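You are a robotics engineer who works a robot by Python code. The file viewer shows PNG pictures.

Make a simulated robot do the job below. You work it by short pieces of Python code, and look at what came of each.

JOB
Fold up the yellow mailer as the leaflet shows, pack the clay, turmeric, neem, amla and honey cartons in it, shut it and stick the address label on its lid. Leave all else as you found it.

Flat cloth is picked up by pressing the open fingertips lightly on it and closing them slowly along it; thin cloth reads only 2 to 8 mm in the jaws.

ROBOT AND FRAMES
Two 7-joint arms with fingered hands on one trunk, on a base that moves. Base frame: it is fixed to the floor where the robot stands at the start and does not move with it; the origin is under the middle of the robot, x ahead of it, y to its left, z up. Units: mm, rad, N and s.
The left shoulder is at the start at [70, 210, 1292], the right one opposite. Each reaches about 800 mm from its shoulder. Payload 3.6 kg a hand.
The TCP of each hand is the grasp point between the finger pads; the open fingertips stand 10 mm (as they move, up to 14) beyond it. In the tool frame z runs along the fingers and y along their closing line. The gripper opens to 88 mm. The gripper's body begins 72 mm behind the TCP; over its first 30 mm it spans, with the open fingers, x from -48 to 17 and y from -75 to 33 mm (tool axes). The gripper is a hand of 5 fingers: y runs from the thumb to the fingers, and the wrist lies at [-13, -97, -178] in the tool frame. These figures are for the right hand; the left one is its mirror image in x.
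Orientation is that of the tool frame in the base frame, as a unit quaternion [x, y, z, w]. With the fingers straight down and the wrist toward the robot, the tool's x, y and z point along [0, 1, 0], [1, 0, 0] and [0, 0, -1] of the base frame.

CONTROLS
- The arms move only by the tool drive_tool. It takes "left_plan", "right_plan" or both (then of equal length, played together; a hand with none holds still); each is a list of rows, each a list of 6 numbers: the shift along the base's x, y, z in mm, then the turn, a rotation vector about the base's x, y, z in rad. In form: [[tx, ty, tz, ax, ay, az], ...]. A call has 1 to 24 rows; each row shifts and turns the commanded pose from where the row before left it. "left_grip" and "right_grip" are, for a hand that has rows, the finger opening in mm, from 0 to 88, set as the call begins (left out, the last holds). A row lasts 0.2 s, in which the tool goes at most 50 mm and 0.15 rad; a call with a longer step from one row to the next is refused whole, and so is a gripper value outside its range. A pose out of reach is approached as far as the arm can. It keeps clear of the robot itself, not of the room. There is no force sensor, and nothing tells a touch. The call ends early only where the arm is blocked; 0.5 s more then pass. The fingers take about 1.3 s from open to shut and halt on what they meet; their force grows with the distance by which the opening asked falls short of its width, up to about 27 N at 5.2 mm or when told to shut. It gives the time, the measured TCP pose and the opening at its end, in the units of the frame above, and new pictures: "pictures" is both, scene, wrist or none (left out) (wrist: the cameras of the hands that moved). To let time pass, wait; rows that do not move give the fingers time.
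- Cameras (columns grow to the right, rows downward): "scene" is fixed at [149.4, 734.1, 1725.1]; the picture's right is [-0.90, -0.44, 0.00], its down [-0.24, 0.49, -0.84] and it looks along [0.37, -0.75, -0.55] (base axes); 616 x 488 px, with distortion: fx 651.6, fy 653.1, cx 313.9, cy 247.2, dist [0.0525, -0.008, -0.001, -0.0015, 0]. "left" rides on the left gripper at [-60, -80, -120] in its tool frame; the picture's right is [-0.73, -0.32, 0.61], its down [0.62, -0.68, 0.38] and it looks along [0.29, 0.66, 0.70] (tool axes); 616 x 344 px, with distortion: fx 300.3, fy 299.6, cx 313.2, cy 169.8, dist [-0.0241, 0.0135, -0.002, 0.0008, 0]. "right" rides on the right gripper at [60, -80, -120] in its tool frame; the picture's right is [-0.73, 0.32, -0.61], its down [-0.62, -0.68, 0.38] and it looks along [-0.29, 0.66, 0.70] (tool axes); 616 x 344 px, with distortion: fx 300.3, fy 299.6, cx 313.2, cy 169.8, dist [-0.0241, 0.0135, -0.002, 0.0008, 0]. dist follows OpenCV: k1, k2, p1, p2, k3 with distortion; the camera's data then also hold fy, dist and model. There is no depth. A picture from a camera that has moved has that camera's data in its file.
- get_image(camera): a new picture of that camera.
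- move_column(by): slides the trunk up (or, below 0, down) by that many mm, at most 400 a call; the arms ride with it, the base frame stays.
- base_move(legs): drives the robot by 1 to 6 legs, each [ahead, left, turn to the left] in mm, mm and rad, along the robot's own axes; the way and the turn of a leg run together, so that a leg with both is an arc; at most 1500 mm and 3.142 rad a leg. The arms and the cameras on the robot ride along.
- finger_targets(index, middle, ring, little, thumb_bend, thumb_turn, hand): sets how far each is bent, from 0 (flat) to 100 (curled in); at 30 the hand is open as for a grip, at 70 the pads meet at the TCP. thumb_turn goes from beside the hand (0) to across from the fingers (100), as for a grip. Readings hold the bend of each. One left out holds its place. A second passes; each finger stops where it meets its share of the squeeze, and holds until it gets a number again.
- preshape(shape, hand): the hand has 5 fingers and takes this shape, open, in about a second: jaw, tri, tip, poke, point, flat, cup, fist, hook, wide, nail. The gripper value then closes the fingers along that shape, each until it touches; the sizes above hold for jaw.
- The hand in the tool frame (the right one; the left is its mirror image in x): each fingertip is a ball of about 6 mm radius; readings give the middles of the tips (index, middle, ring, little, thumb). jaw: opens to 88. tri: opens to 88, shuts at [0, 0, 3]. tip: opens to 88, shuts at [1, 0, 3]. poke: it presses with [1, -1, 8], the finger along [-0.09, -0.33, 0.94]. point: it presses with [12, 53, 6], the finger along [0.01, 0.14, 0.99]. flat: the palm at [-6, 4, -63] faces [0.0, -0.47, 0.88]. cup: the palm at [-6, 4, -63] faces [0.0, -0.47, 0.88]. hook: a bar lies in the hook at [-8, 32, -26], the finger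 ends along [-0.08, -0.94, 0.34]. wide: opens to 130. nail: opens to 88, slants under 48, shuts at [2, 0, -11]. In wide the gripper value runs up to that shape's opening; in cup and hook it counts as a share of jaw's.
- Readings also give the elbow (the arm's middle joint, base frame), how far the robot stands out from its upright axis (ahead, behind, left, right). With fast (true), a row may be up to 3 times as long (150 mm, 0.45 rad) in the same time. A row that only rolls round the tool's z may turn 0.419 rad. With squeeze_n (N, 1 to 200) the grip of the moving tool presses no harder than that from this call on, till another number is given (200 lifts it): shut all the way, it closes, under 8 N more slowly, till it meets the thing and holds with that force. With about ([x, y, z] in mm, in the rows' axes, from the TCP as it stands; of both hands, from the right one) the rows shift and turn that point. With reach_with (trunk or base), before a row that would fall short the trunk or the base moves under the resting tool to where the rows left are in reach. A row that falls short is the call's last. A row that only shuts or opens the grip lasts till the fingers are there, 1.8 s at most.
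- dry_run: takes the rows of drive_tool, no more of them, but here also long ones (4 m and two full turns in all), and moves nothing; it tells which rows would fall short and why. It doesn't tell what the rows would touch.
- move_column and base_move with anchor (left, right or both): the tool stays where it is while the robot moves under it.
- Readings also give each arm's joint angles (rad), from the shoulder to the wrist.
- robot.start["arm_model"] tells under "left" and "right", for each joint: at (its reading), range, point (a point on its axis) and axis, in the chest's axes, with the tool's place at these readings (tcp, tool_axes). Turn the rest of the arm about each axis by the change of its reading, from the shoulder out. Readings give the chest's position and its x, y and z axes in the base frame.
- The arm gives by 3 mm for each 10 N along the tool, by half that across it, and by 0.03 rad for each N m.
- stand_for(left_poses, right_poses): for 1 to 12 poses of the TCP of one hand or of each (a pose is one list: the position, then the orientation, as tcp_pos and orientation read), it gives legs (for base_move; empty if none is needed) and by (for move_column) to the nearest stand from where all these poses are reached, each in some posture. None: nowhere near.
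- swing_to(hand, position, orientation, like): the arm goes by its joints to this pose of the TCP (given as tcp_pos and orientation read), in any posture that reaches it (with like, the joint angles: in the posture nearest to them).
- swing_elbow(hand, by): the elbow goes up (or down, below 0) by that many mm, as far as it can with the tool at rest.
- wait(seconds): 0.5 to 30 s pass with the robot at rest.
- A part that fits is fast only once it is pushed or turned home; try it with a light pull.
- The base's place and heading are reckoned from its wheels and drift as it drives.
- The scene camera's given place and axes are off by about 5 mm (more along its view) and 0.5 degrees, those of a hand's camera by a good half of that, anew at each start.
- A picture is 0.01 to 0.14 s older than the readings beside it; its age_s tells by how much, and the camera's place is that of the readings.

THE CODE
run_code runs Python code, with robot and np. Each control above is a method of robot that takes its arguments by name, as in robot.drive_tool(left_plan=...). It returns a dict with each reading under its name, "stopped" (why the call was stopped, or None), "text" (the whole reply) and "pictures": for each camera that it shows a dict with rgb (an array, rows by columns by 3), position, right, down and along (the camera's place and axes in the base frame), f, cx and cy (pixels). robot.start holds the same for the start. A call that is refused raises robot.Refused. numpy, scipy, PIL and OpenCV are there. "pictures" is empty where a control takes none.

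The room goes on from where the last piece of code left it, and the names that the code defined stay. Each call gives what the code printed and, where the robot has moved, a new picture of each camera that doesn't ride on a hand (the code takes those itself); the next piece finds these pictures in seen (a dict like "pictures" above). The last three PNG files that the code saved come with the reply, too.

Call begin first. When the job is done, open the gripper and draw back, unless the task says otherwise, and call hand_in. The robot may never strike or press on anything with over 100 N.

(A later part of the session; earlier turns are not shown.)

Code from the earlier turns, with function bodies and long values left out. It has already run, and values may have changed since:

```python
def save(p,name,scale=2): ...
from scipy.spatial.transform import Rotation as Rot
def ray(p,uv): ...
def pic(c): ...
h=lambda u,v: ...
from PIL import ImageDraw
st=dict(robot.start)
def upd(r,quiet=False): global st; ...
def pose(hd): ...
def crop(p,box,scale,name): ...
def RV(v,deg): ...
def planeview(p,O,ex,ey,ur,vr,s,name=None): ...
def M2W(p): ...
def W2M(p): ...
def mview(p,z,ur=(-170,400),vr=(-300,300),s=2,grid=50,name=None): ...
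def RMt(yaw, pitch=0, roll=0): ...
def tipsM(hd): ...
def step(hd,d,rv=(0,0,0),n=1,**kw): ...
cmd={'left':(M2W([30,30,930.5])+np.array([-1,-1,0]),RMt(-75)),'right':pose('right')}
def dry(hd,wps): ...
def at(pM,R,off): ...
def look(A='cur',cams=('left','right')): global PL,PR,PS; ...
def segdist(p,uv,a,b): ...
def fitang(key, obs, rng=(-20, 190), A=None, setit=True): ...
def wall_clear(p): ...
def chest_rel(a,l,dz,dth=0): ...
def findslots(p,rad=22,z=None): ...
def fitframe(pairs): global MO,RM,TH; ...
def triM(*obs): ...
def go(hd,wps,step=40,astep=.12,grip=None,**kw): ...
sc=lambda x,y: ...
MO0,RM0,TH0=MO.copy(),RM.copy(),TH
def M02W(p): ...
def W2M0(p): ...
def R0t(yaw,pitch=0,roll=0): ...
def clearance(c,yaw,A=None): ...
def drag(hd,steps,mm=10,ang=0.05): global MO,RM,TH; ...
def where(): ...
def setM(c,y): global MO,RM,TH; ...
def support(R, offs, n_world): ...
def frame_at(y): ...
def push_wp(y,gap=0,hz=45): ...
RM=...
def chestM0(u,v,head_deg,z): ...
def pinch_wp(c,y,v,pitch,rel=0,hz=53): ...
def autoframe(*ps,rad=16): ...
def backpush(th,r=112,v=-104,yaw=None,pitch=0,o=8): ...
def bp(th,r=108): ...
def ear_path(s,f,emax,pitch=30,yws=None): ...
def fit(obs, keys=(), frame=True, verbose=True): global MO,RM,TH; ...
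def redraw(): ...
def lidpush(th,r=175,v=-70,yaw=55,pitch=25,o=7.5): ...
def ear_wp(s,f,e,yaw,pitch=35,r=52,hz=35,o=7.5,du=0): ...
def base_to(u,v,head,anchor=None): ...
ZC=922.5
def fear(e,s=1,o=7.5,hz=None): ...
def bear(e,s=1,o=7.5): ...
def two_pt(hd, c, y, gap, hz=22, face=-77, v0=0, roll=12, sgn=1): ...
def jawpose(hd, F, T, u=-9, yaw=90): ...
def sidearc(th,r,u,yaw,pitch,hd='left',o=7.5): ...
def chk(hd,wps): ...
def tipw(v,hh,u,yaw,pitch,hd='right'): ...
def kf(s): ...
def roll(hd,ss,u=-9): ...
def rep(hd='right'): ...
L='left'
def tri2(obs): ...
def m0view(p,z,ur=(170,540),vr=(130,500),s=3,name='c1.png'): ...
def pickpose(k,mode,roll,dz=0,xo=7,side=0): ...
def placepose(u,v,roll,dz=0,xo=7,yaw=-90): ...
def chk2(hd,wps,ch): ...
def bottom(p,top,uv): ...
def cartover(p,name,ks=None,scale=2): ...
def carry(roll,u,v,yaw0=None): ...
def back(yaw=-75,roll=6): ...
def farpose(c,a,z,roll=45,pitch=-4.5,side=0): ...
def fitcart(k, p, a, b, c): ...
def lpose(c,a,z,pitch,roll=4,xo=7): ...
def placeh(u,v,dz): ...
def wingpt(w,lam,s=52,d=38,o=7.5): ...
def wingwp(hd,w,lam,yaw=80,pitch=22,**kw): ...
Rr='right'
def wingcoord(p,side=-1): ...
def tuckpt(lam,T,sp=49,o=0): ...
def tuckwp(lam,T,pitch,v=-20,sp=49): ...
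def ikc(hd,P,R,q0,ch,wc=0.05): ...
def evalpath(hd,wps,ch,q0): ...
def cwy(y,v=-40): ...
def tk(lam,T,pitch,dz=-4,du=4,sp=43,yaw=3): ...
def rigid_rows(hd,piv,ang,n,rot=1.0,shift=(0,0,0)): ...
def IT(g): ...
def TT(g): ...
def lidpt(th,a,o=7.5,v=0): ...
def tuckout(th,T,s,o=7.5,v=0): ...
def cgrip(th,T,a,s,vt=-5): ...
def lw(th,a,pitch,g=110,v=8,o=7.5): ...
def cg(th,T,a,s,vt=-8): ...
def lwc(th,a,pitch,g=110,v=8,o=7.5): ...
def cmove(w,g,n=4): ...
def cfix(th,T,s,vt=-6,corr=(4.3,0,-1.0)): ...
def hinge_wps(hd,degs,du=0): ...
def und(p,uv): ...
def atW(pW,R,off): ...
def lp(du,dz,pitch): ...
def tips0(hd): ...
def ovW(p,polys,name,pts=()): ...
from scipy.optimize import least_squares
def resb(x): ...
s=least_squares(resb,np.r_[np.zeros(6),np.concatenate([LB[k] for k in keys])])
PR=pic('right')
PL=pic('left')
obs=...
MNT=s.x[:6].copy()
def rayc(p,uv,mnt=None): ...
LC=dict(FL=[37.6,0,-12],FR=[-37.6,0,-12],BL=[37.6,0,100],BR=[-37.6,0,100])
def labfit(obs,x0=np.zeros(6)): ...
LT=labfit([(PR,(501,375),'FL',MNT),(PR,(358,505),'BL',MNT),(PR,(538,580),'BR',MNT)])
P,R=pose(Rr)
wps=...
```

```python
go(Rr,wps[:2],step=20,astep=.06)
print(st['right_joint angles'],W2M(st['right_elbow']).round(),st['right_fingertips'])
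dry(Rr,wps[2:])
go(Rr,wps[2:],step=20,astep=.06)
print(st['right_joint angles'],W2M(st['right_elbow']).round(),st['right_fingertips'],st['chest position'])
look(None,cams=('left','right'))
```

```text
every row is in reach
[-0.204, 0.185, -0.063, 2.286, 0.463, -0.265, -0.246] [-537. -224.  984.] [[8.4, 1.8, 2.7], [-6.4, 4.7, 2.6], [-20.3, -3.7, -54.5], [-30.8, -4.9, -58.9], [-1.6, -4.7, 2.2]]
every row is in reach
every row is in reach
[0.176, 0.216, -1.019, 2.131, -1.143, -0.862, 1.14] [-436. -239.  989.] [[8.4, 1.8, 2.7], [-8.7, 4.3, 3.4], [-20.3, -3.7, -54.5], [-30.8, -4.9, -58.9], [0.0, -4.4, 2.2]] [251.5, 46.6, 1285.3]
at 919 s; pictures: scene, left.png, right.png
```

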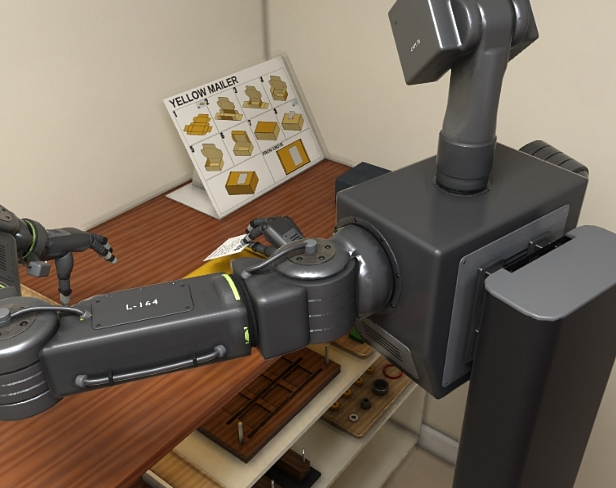

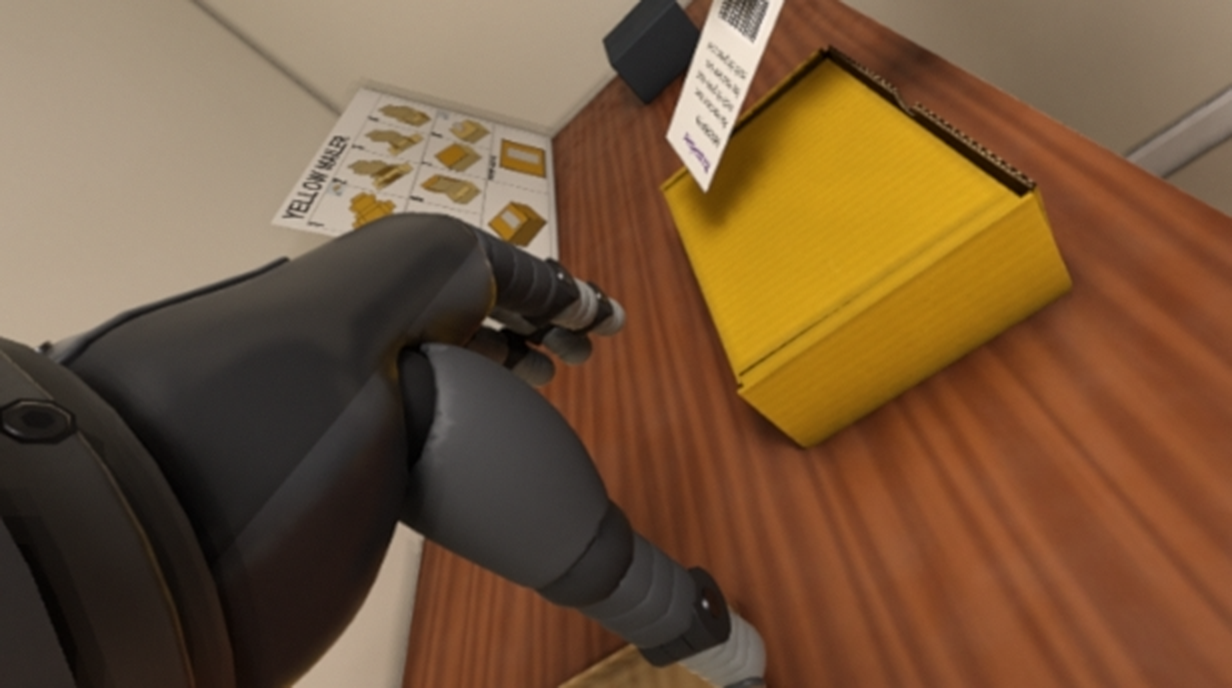

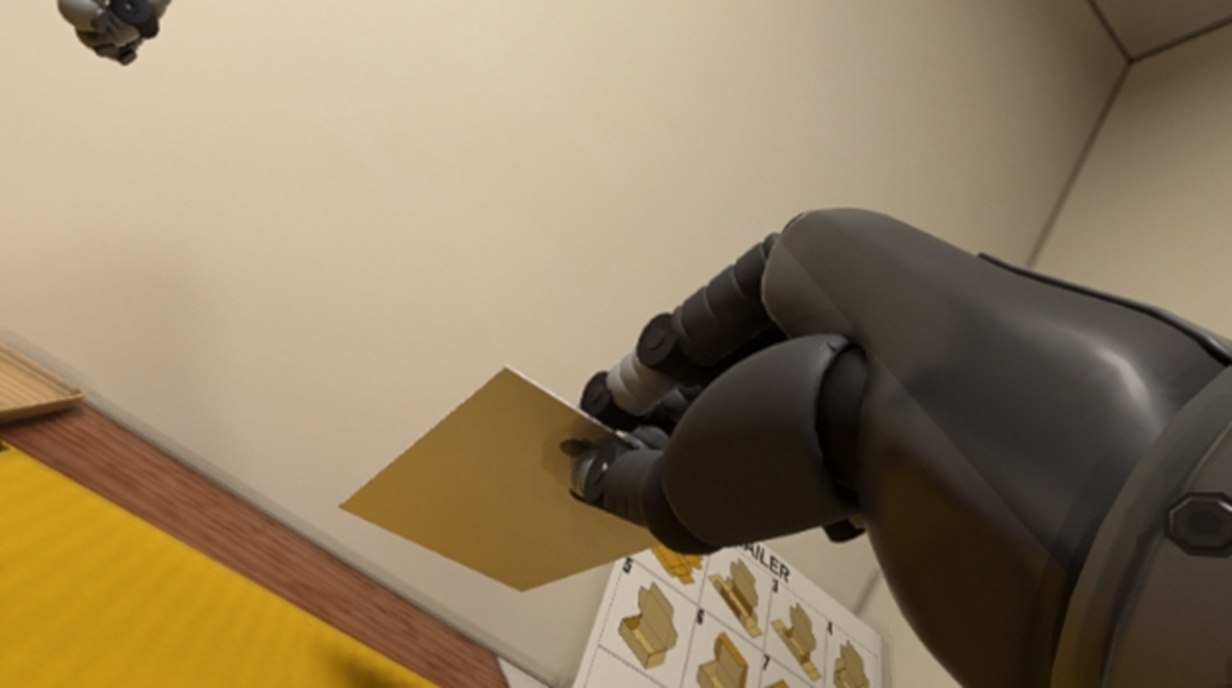

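```python
wl=[(M2W([30,190,ZC+135]),RMt(-72,20))]
chk(L,wl);go(L,wl,step=25,astep=.08)
look(None,cams=('left','right'))
```

```text
[ 1.35  1.44 -1.63  1.88  2.34 -0.58 -1.11] 0.0 0.0 elb [-235.  502. 1267.] wr [  -5.  338. 1191.] wall 1187 1024
every row is in reach
at 921 s; pictures: scene, left.png, right.png
```

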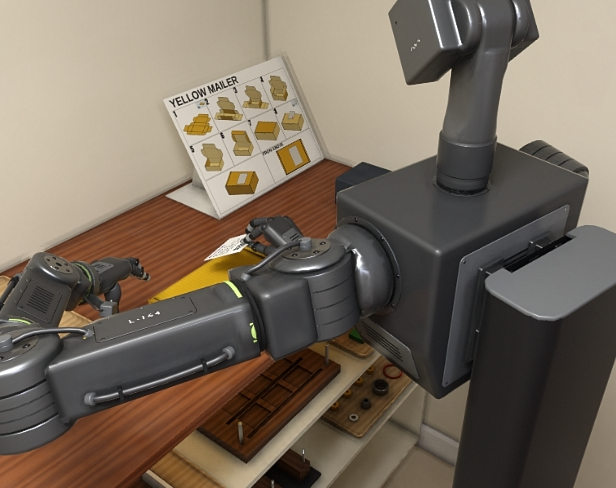

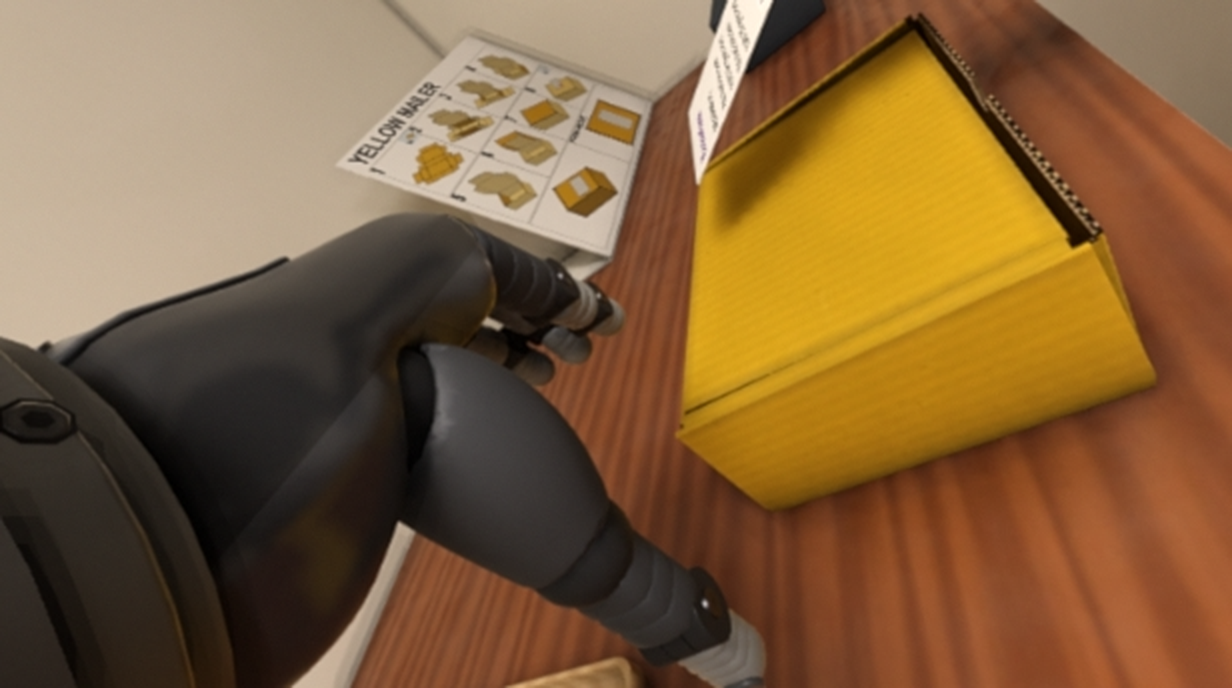

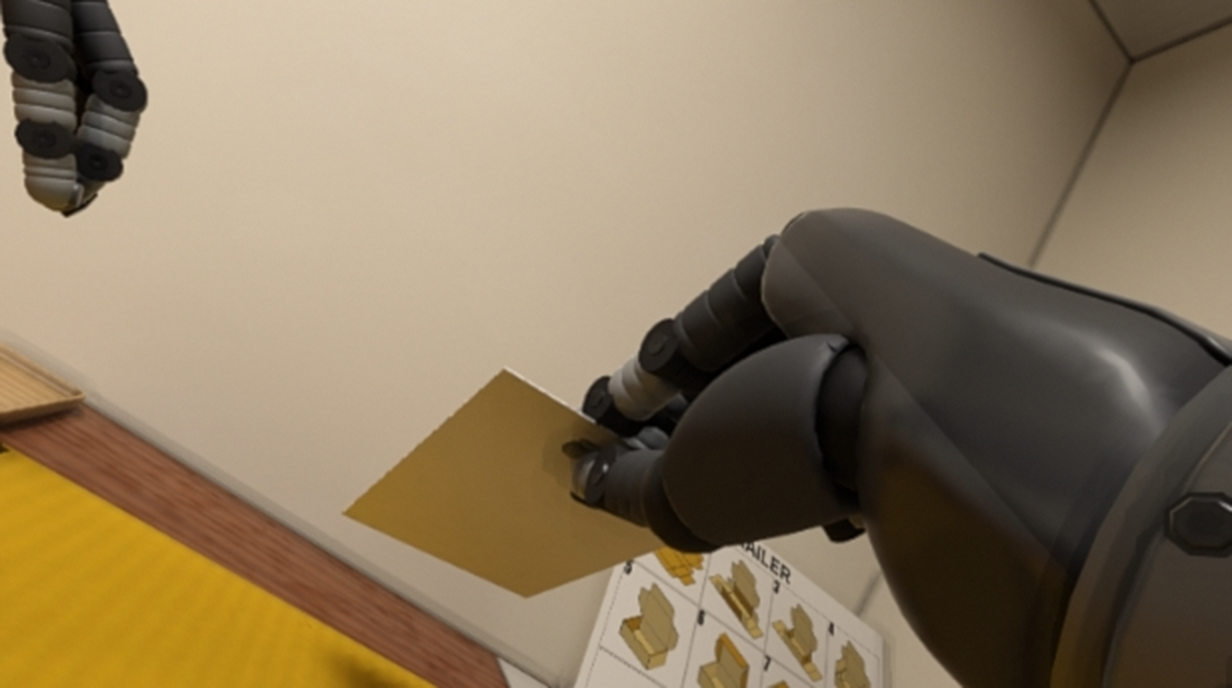

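```python
obs=[(PL,(773,510),(78.5,119.5,-1.5)),(PL,(1157,381),(-78.5,119.5,-1.5)),(PL,(1101,244),(-78.5,119.5,72.5)),(PL,(912,17),(-78.5,-119.5,72.5)),(PL,(677,434),(78.5,119.5,72.5))]
fit(obs,[],True)
LT=labfit([(PR,(505,369),'FL',MNT),(PR,(343,513),'BL',MNT),(PR,(527,598),'BR',MNT),(PL,(698,184),'BL',None),(PL,(690,114),'BR',None)])
def labM():
    P,R=pose(Rr);return {k:(W2M(P+R@v)-[0,0,ZC]).round(1).tolist() for k,v in LT.items()}
print(labM());rep(Rr)
```

```text
res [1.8 2.1 2.5 3.1 1.2] {}
centre M0 [41.  28.4] yaw -4.8
res [ 0.1 -0.2 -0.6  0.1  0.4 -0.6  0.1  0.4 -1.1 -0.  -0.3  0.8 -0.4 -0.3  1.  -0.3 -0.3 -0.  -0.2]
x [-3.3 -0.1 -2.2] [ 6.  -0.7 -6.4]
{'FL': [-59.6, 19.0, 177.1], 'FR': [-56.6, -55.7, 185.1], 'BL': [35.5, 16.5, 118.0], 'BR': [38.5, -58.2, 126.0]}
0.0 idx [-45.3  -6.9 175.6] mid [-43.7 -24.  177.6] th [-48.7 -16.  170.1] off [-0.3  2.3 -1.1]
at 921 s; pictures: none, as the robot has not moved
```

```python
def lidh(u):return 72.5-(77-u)*0.044
def labpose(incl,clear,ufar=56.8,vc=-18.7,LT_=None):
    T_=LT if LT_ is None else LT_
    x=(T_['FL']+T_['BL']-T_['FR']-T_['BR']);x/=np.linalg.norm(x);z=(T_['BL']+T_['BR']-T_['FL']-T_['FR']);z/=np.linalg.norm(z)
    Ft=np.c_[x,np.cross(z,x),z];R=RMt(0,90-incl)@Ft.T
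    return atW(M2W([ufar,vc,ZC+lidh(ufar)+clear]),R,(T_['BL']+T_['BR'])/2)
w=labpose(26,14);chk(Rr,[w]);go(Rr,[w],step=8,astep=.03)
print(labM());rep(Rr)
wl=[(M2W([20,200,ZC+125]),RMt(-80,34))]
chk(L,wl);go(L,wl,step=25,astep=.08);rep(L)
look(None,cams=('left','right'))
```

```text
[ 0.22  0.23 -1.09  1.88 -1.48 -0.91  1.65] 0.0 0.0 elb [-428. -236.  991.] wr [-234.  -18. 1022.] wall 445 664
every row is in reach
{'FL': [-46.2, 19.1, 132.0], 'FR': [-46.4, -56.1, 132.3], 'BL': [54.4, 18.6, 82.7], 'BR': [54.2, -56.6, 83.0]}
0.0 idx [-32.   -7.8 128.1] mid [-31.8 -24.4 129.5] th [-35.8 -15.4 122.5] off [-2.4  0.1 -2.6]
[ 0.78  1.42 -1.15  1.73  2.83 -0.77 -1.71] 0.0 0.0 elb [-243.  506. 1241.] wr [   1.  379. 1141.] wall 1188 1063
every row is in reach
86.8 idx [ 24.1 155.9 148.4] mid [ 38.1 157.  147.3] th [ 14.4 238.2  93. ] off [ 1.5 -2.1 -3. ]
at 924 s; pictures: scene, left.png, right.png
```

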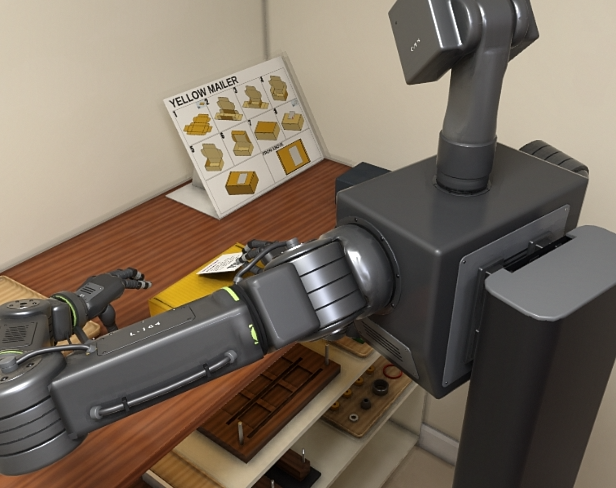

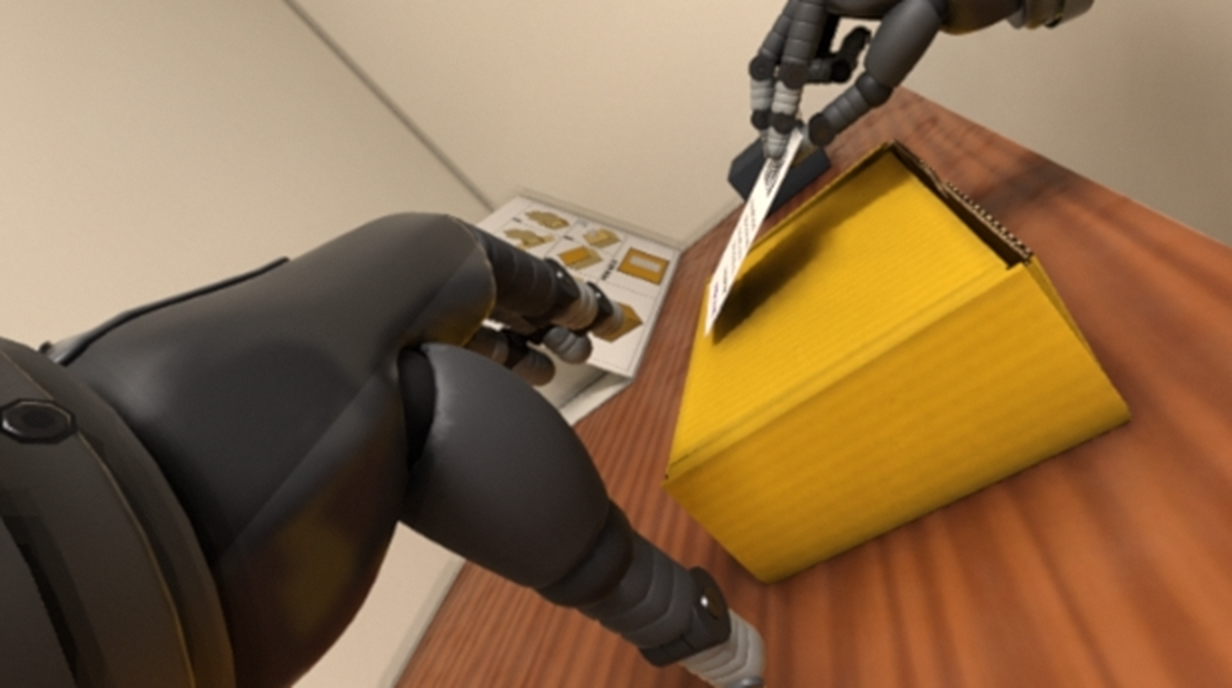

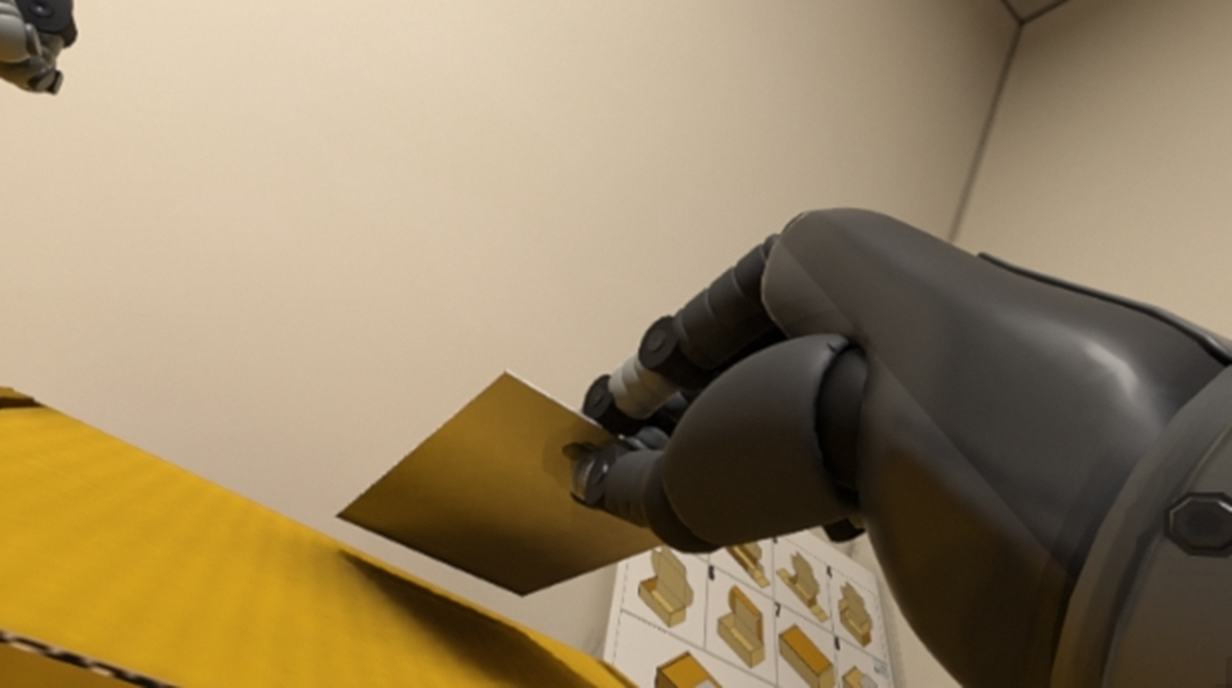

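```python
im=planeview(PL,M2W([0,-14,ZC]),RM[:,0],np.array([0,0,1.]),(-230,100),(20,220),4)
d=ImageDraw.Draw(im,'RGBA')
for u in range(-220,100,20):d.line([((u+230)*4,0),((u+230)*4,800)],fill=(0,255,255,70));d.text(((u+230)*4+2,2),str(u),fill=(0,0,255,255))
for hh in range(20,220,20):d.line([(0,(220-hh)*4),(1320,(220-hh)*4)],fill=(0,255,255,70));d.text((2,(220-hh)*4),str(hh),fill=(0,0,255,255))
im.save('c.png')
LT=labfit([(PR,(506,371),'FL',MNT),(PR,(336,516),'BL',MNT),(PR,(524,595),'BR',MNT),(PL,(706,335),'BL',None),(PL,(803,137),'FL',None)])
print(labM());print(np.degrees(np.arcsin(-(RM.T@pose(Rr)[1])[2,2])))
```

```text
res [ 0.5  0.1 -1.9  0.   0.5 -0.9 -0.1 -0.1 -0.7 -0.2 -0.5  1.6 -0.8  0.   0.7 -0.7  0.  -0.  -0.3]
x [ 0.1 -0.5 -2.8] [ 5.3 -0.2 -8.9]
{'FL': [-47.9, 22.4, 130.9], 'FR': [-46.3, -52.7, 134.1], 'BL': [53.3, 22.5, 82.8], 'BR': [54.9, -52.6, 86.0]}
20.13023463371967
at 924 s; pictures: c.png
```

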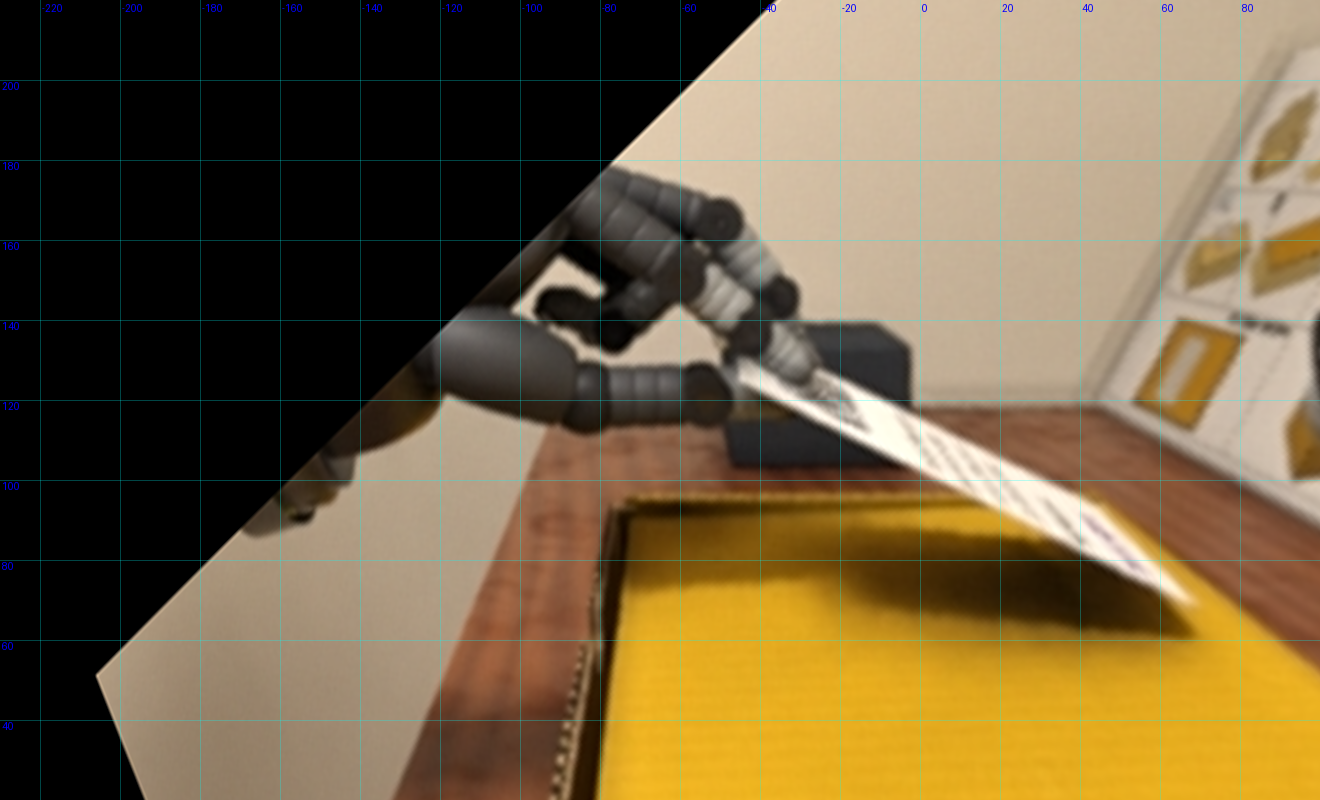

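```python
off=RM.T@(pose(Rr)[0]-cmd[Rr][0]);print(off)
Rh=cmd[Rr][1];Rh=RM@RV([1,0,0],1.2)@RM.T@Rh   # a little more roll to level the far edge
pin_t=np.array([0,0,3.])
P,R=pose(Rr);far=(LT['BL']+LT['BR'])/2;rad=np.linalg.norm((far-pin_t)[1:]);print('radius',rad,'lateral',far[0])
def pinchwp(incl,clear=0,v=-17.8):
    b=np.radians(incl);p=np.array([56.8-rad*np.cos(b),v,ZC+lidh(56.8)+clear+rad*np.sin(b)])
    return at(p-off,Rh,pin_t)
print(W2M(P+R@pin_t)-[0,0,ZC])
wps=[pinchwp(25.5,4),pinchwp(25,0),pinchwp(19,0)]
for w in wps:print((W2M(w[0]+w[1]@pin_t)-[0,0,ZC]+off).round(1))
go(Rr,wps,step=3,astep=.02);rep(Rr)
look(None,cams=('left','right'))
```

```text
[-2.54   0.129 -2.39 ]
radius 97.22853881456213 lateral -1.0411482189471215
[-33.417 -15.268 126.768]
[-31.  -17.8 117.5]
[-31.3 -17.8 112.7]
[-35.1 -17.8 103.3]
every row is in reach
0.0 idx [-31.1  -9.8 106.5] mid [-32.5 -26.  108. ] th [-34.7 -17.9  99.5] off [ 0.2  0.7 -0.9]
at 927 s; pictures: scene, left.png, right.png
```

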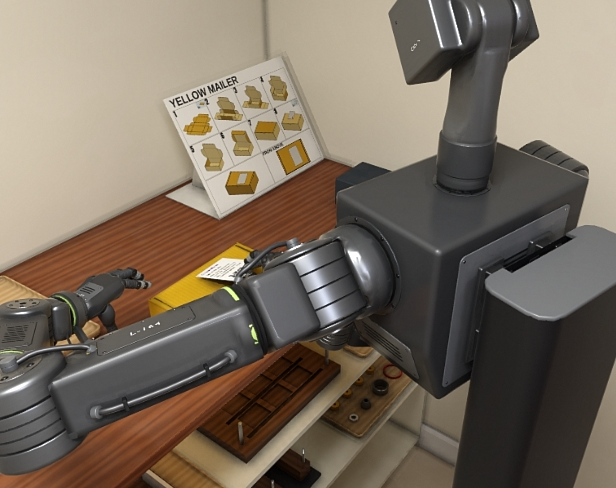

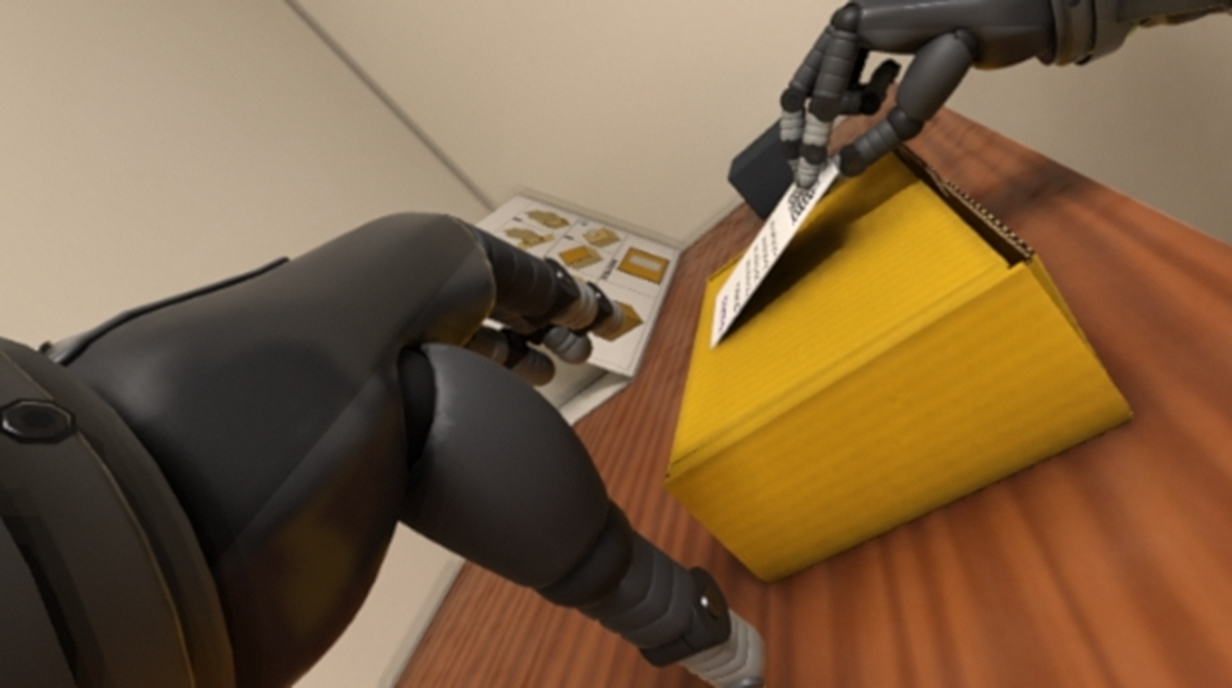

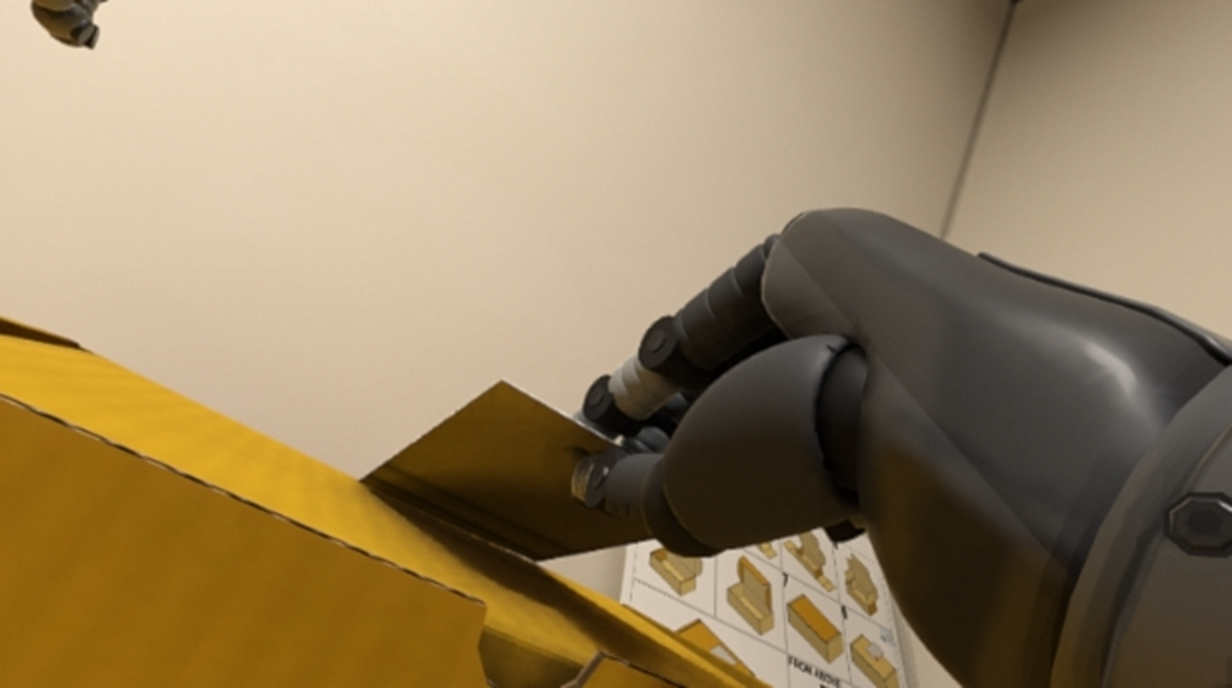

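```python
wl=[(M2W([60,180,ZC+170]),RMt(-85,20)),(M2W([115,90,ZC+160]),RMt(-88,2))]
chk(L,wl);go(L,wl,step=25,astep=.08)
upd(robot.preshape(shape='poke',hand=L));upd(robot.wait(seconds=1.0));print(st['left_fingertips'],st['left_grip_width'])
look(None,cams=('left',))
mview(PL,ZC+72,(-110,110),(-140,140),4,name='c.png');
```

```text
[ 1.2   1.27 -1.29  1.62  2.35 -0.96 -1.2 ] 0.0 0.0 elb [-194.  477. 1248.] wr [  59.  332. 1226.] wall 1159 1017
[ 1.46  0.84 -1.48  1.33  2.01 -1.1  -0.9 ] 0.0 0.0 elb [-106.  374. 1261.] wr [ 124.  194. 1257.] wall 1057 878
every row is in reach
[[-2.2, 0.6, 2.8], [8.1, -3.2, -40.4], [21.2, -5.8, -45.2], [32.9, -7.1, -51.9], [-5.3, -2.9, -35.0]] 0.0
at 931 s; pictures: scene, left.png, c.png
```

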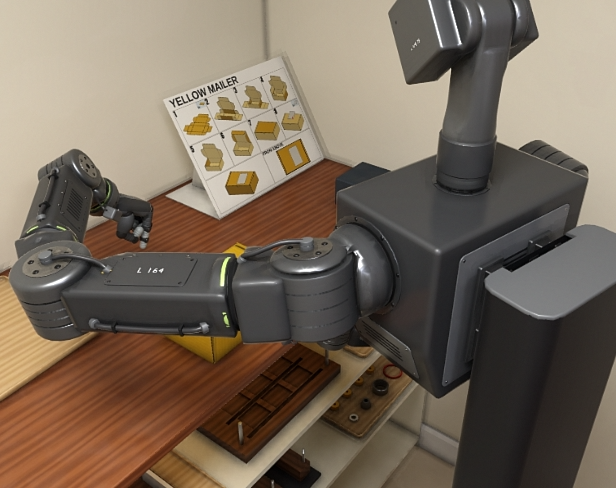

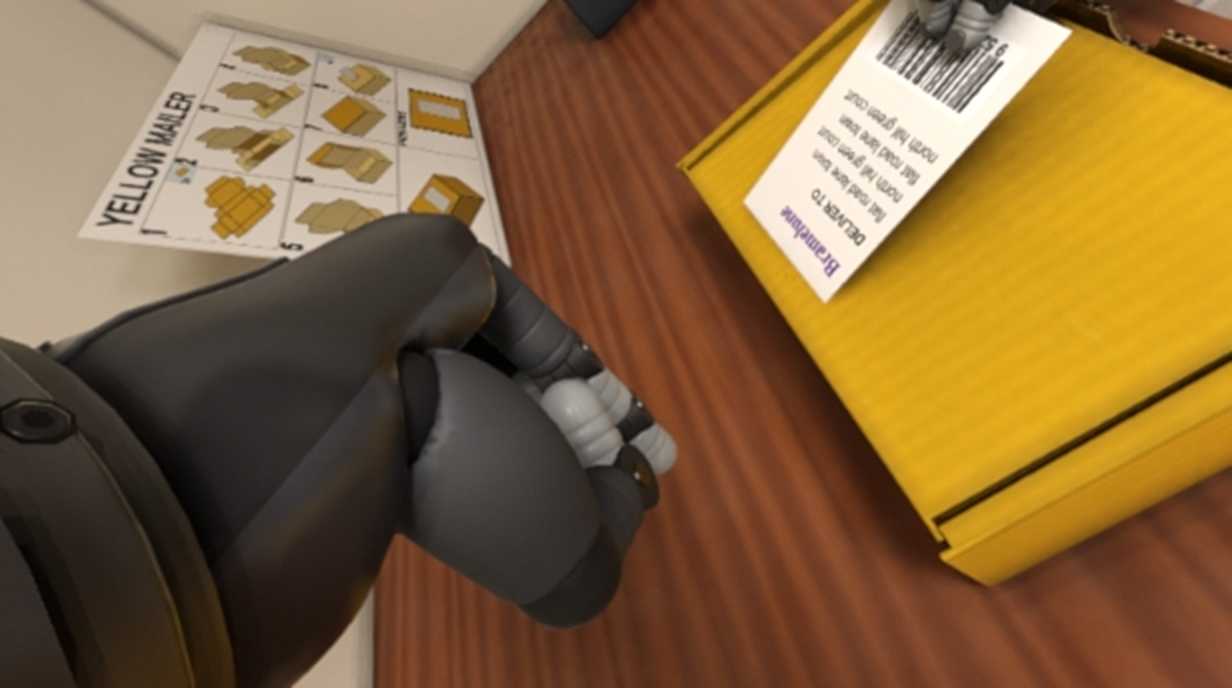

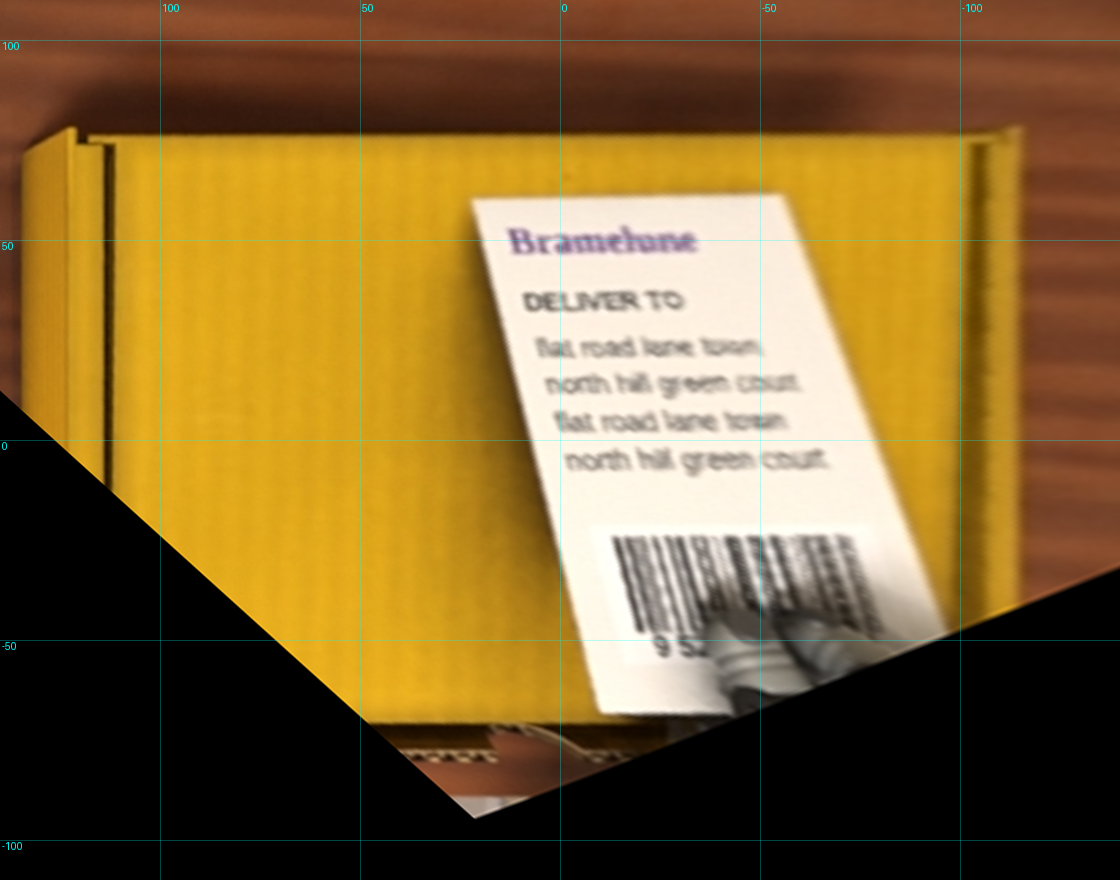

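```python
P,R=pose(Rr);p0=W2M(P+R@pin_t)-[0,0,ZC];print(p0)
hp=92.5;b0=np.arcsin((p0[2]-71.6)/rad);b1=np.arcsin((hp-71.6)/rad)
du=-rad*(np.cos(b1)-np.cos(b0))-2.8;print(np.degrees([b0,b1]),du)
step(Rr,RM@np.array([du,0,hp-p0[2]]),n=6)
P,R=pose(Rr);print(W2M(P+R@pin_t)-[0,0,ZC]);rep(Rr)
look(None,cams=('left','right'))
mview(PL,ZC+72,(-110,110),(-140,140),4,name='c.png');
```

```text
[-32.403 -17.279 104.671]
[19.885 12.413] -6.324271416451966
[-39.914 -17.936  93.178]
0.0 idx [-38.7 -10.5  94.9] mid [-40.  -26.7  96.4] th [-42.1 -18.6  87.9] off [-1.  -0.  -0.3]
at 933 s; pictures: scene, left.png, right.png, c.png
```

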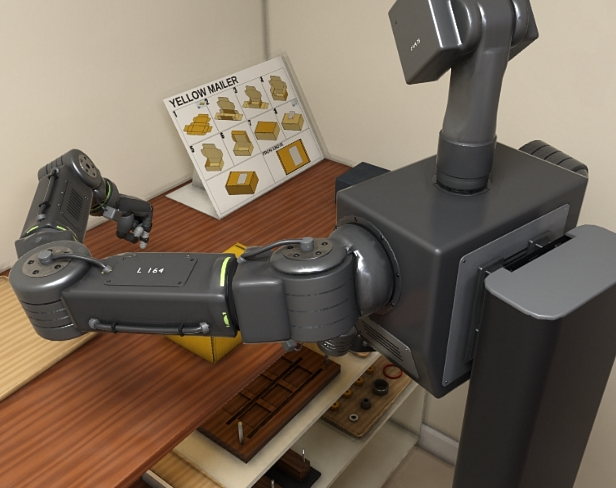

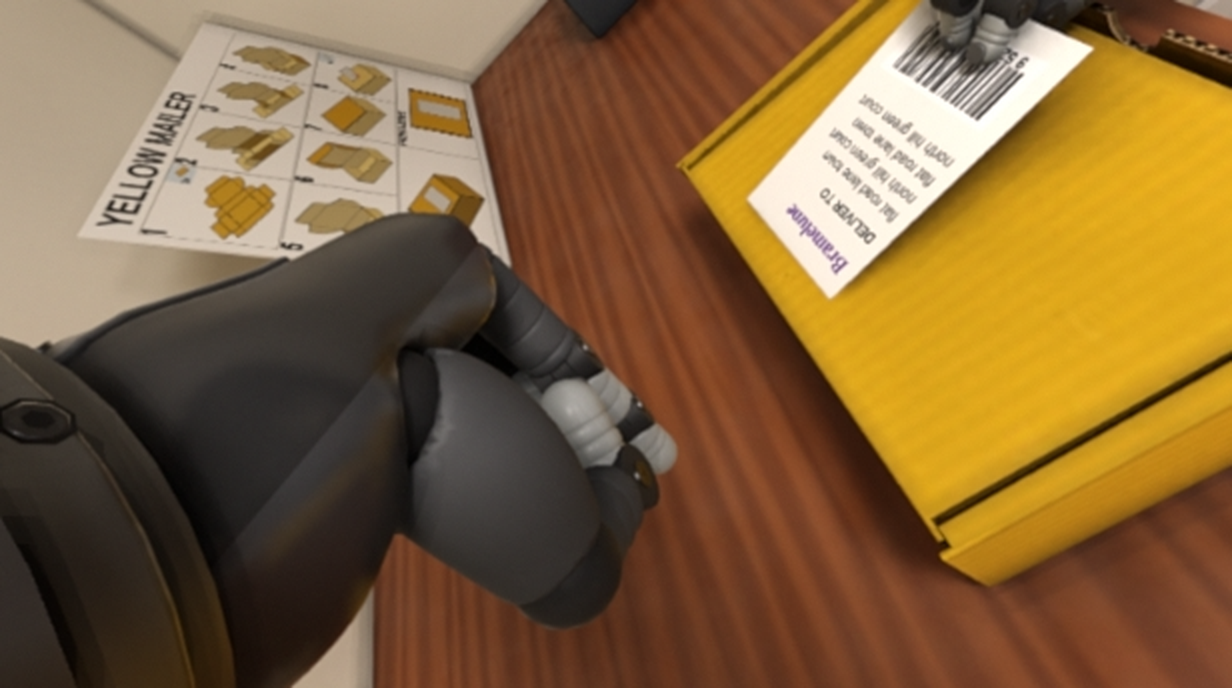

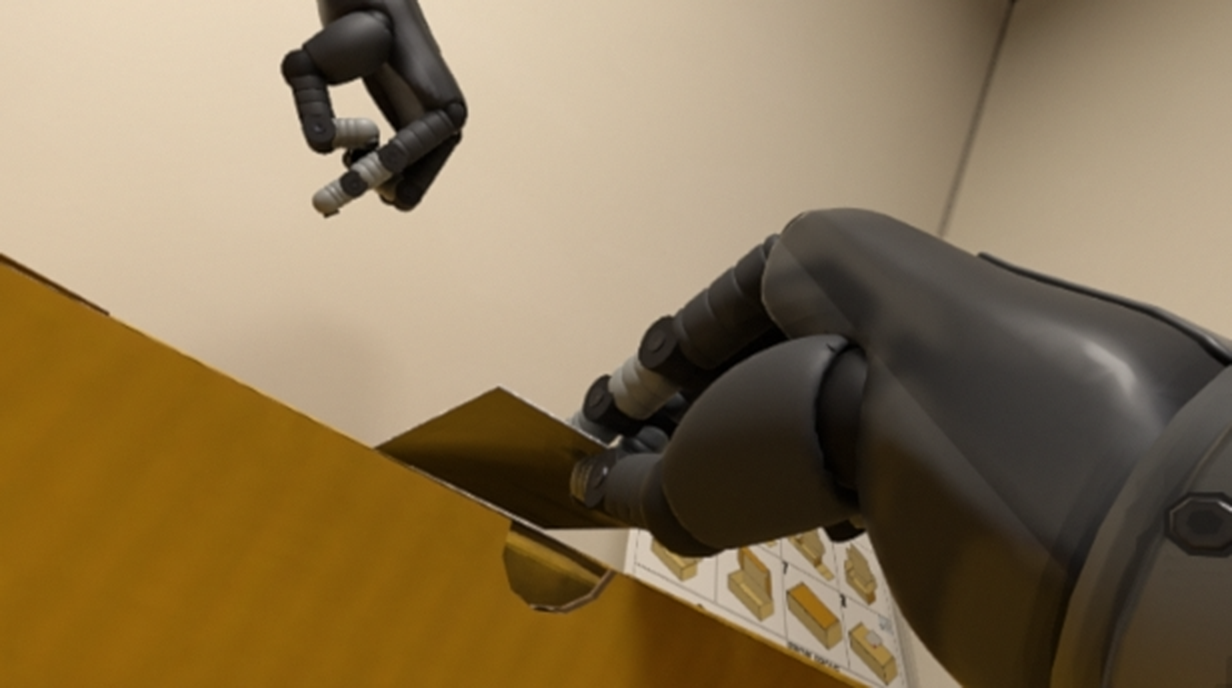

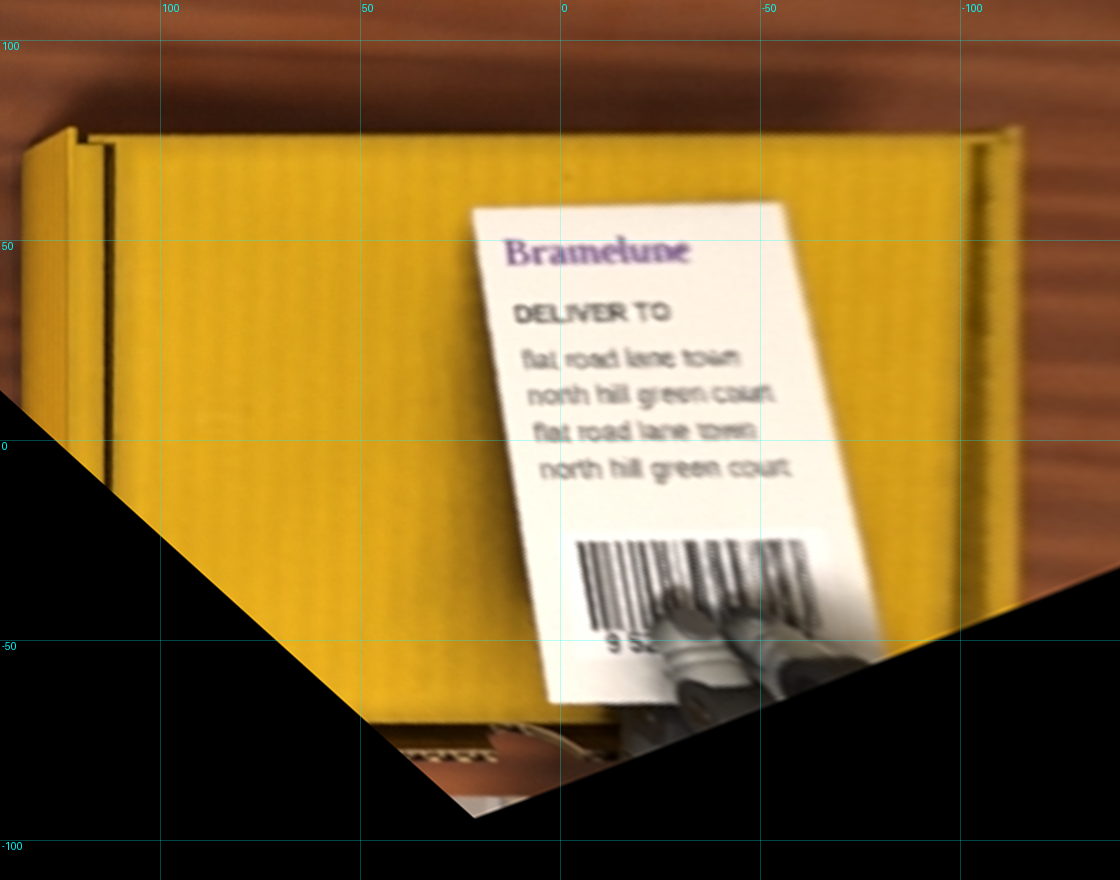

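```python
RLp=RMt(-88,14)
def poke(u,v,hh):
    return at([u,v,ZC+hh],RLp,np.array(st['left_fingertips'])[0])
go(L,[poke(47,50,110),poke(47,50,84)],step=12,astep=.06)
for k in range(9):
    step(L,[0,0,-1.2],n=1)
    t=tipsM(L)[0]-[0,0,ZC];o=RM.T@(pose(L)[0]-cmd[L][0])
    print(k,t.round(1),'tcp z',round(pose(L)[0][2]-ZC,1),'off',o.round(1))
    if k==0:o0=o[2]
    if o[2]-o0>2.0:break
```

```text
every row is in reach
0 [48.7 48.6 81.5] tcp z 84.1 off [ 1.7 -1.4 -1.3]
1 [48.2 47.7 79.8] tcp z 82.4 off [ 1.2 -2.3 -1.8]
2 [48.6 47.6 78.9] tcp z 81.5 off [ 1.6 -2.4 -1.5]
3 [48.  49.  78.6] tcp z 81.2 off [ 1.  -1.  -0.6]
4 [48.2 47.7 75.7] tcp z 78.3 off [ 1.2 -2.3 -2.3]
5 [48.3 48.  75.3] tcp z 77.9 off [ 1.3 -2.  -1.5]
6 [49.1 48.7 74.6] tcp z 77.8 off [ 1.4 -2.1 -0.4]
7 [50.7 48.9 74.5] tcp z 77.7 off [ 3.  -1.9  0.7]
at 939 s; pictures: scene
```

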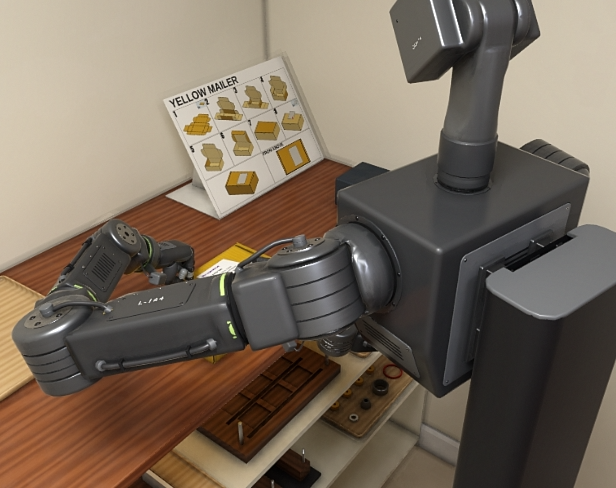

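```python
step(L,[0,0,22.],n=3)
P,R=cmd[L];pm=W2M(P);print(pm-[0,0,ZC])
go(L,[(M2W([pm[0]-1.5,pm[1]-64,pm[2]]),R),(M2W([pm[0]-1.5,pm[1]-64,ZC+87]),R)],step=10,astep=.06)
for k in range(7):
    step(L,[0,0,-1.0],n=1)
    t=tipsM(L)[0]-[0,0,ZC];o=RM.T@(pose(L)[0]-cmd[L][0])
    print(k,t.round(1),'tcp z',round(pose(L)[0][2]-ZC,1),'cmd',round(cmd[L][0][2]-ZC,1),'off',o.round(1))
    if cmd[L][0][2]-ZC<81.6:break
rep(Rr)
look(None,cams=('left','right'))
```

```text
[49.155 51.336 98.972]
every row is in reach
0 [ 45.1 -17.2  82.4] tcp z 85.1 cmd 86.0 off [-0.  -2.6 -0.9]
1 [ 45.9 -15.5  81.2] tcp z 83.9 cmd 85.0 off [ 0.8 -0.9 -1.1]
2 [ 46.3 -16.5  81. ] tcp z 83.7 cmd 84.0 off [ 1.2 -1.9 -0.3]
3 [ 46.  -16.5  80.5] tcp z 83.2 cmd 83.0 off [ 0.9 -1.9  0.2]
4 [ 45.5 -15.7  78.5] tcp z 81.2 cmd 82.0 off [ 0.4 -1.1 -0.8]
5 [ 46.2 -14.6  77.8] tcp z 81.1 cmd 81.0 off [ 0.4 -1.5  0.1]
0.0 idx [-38.3 -11.4  95.4] mid [-39.7 -26.   95.7] th [-43.  -17.9  87.4] off [-1.1  0.2 -0.8]
at 946 s; pictures: scene, left.png, right.png
```

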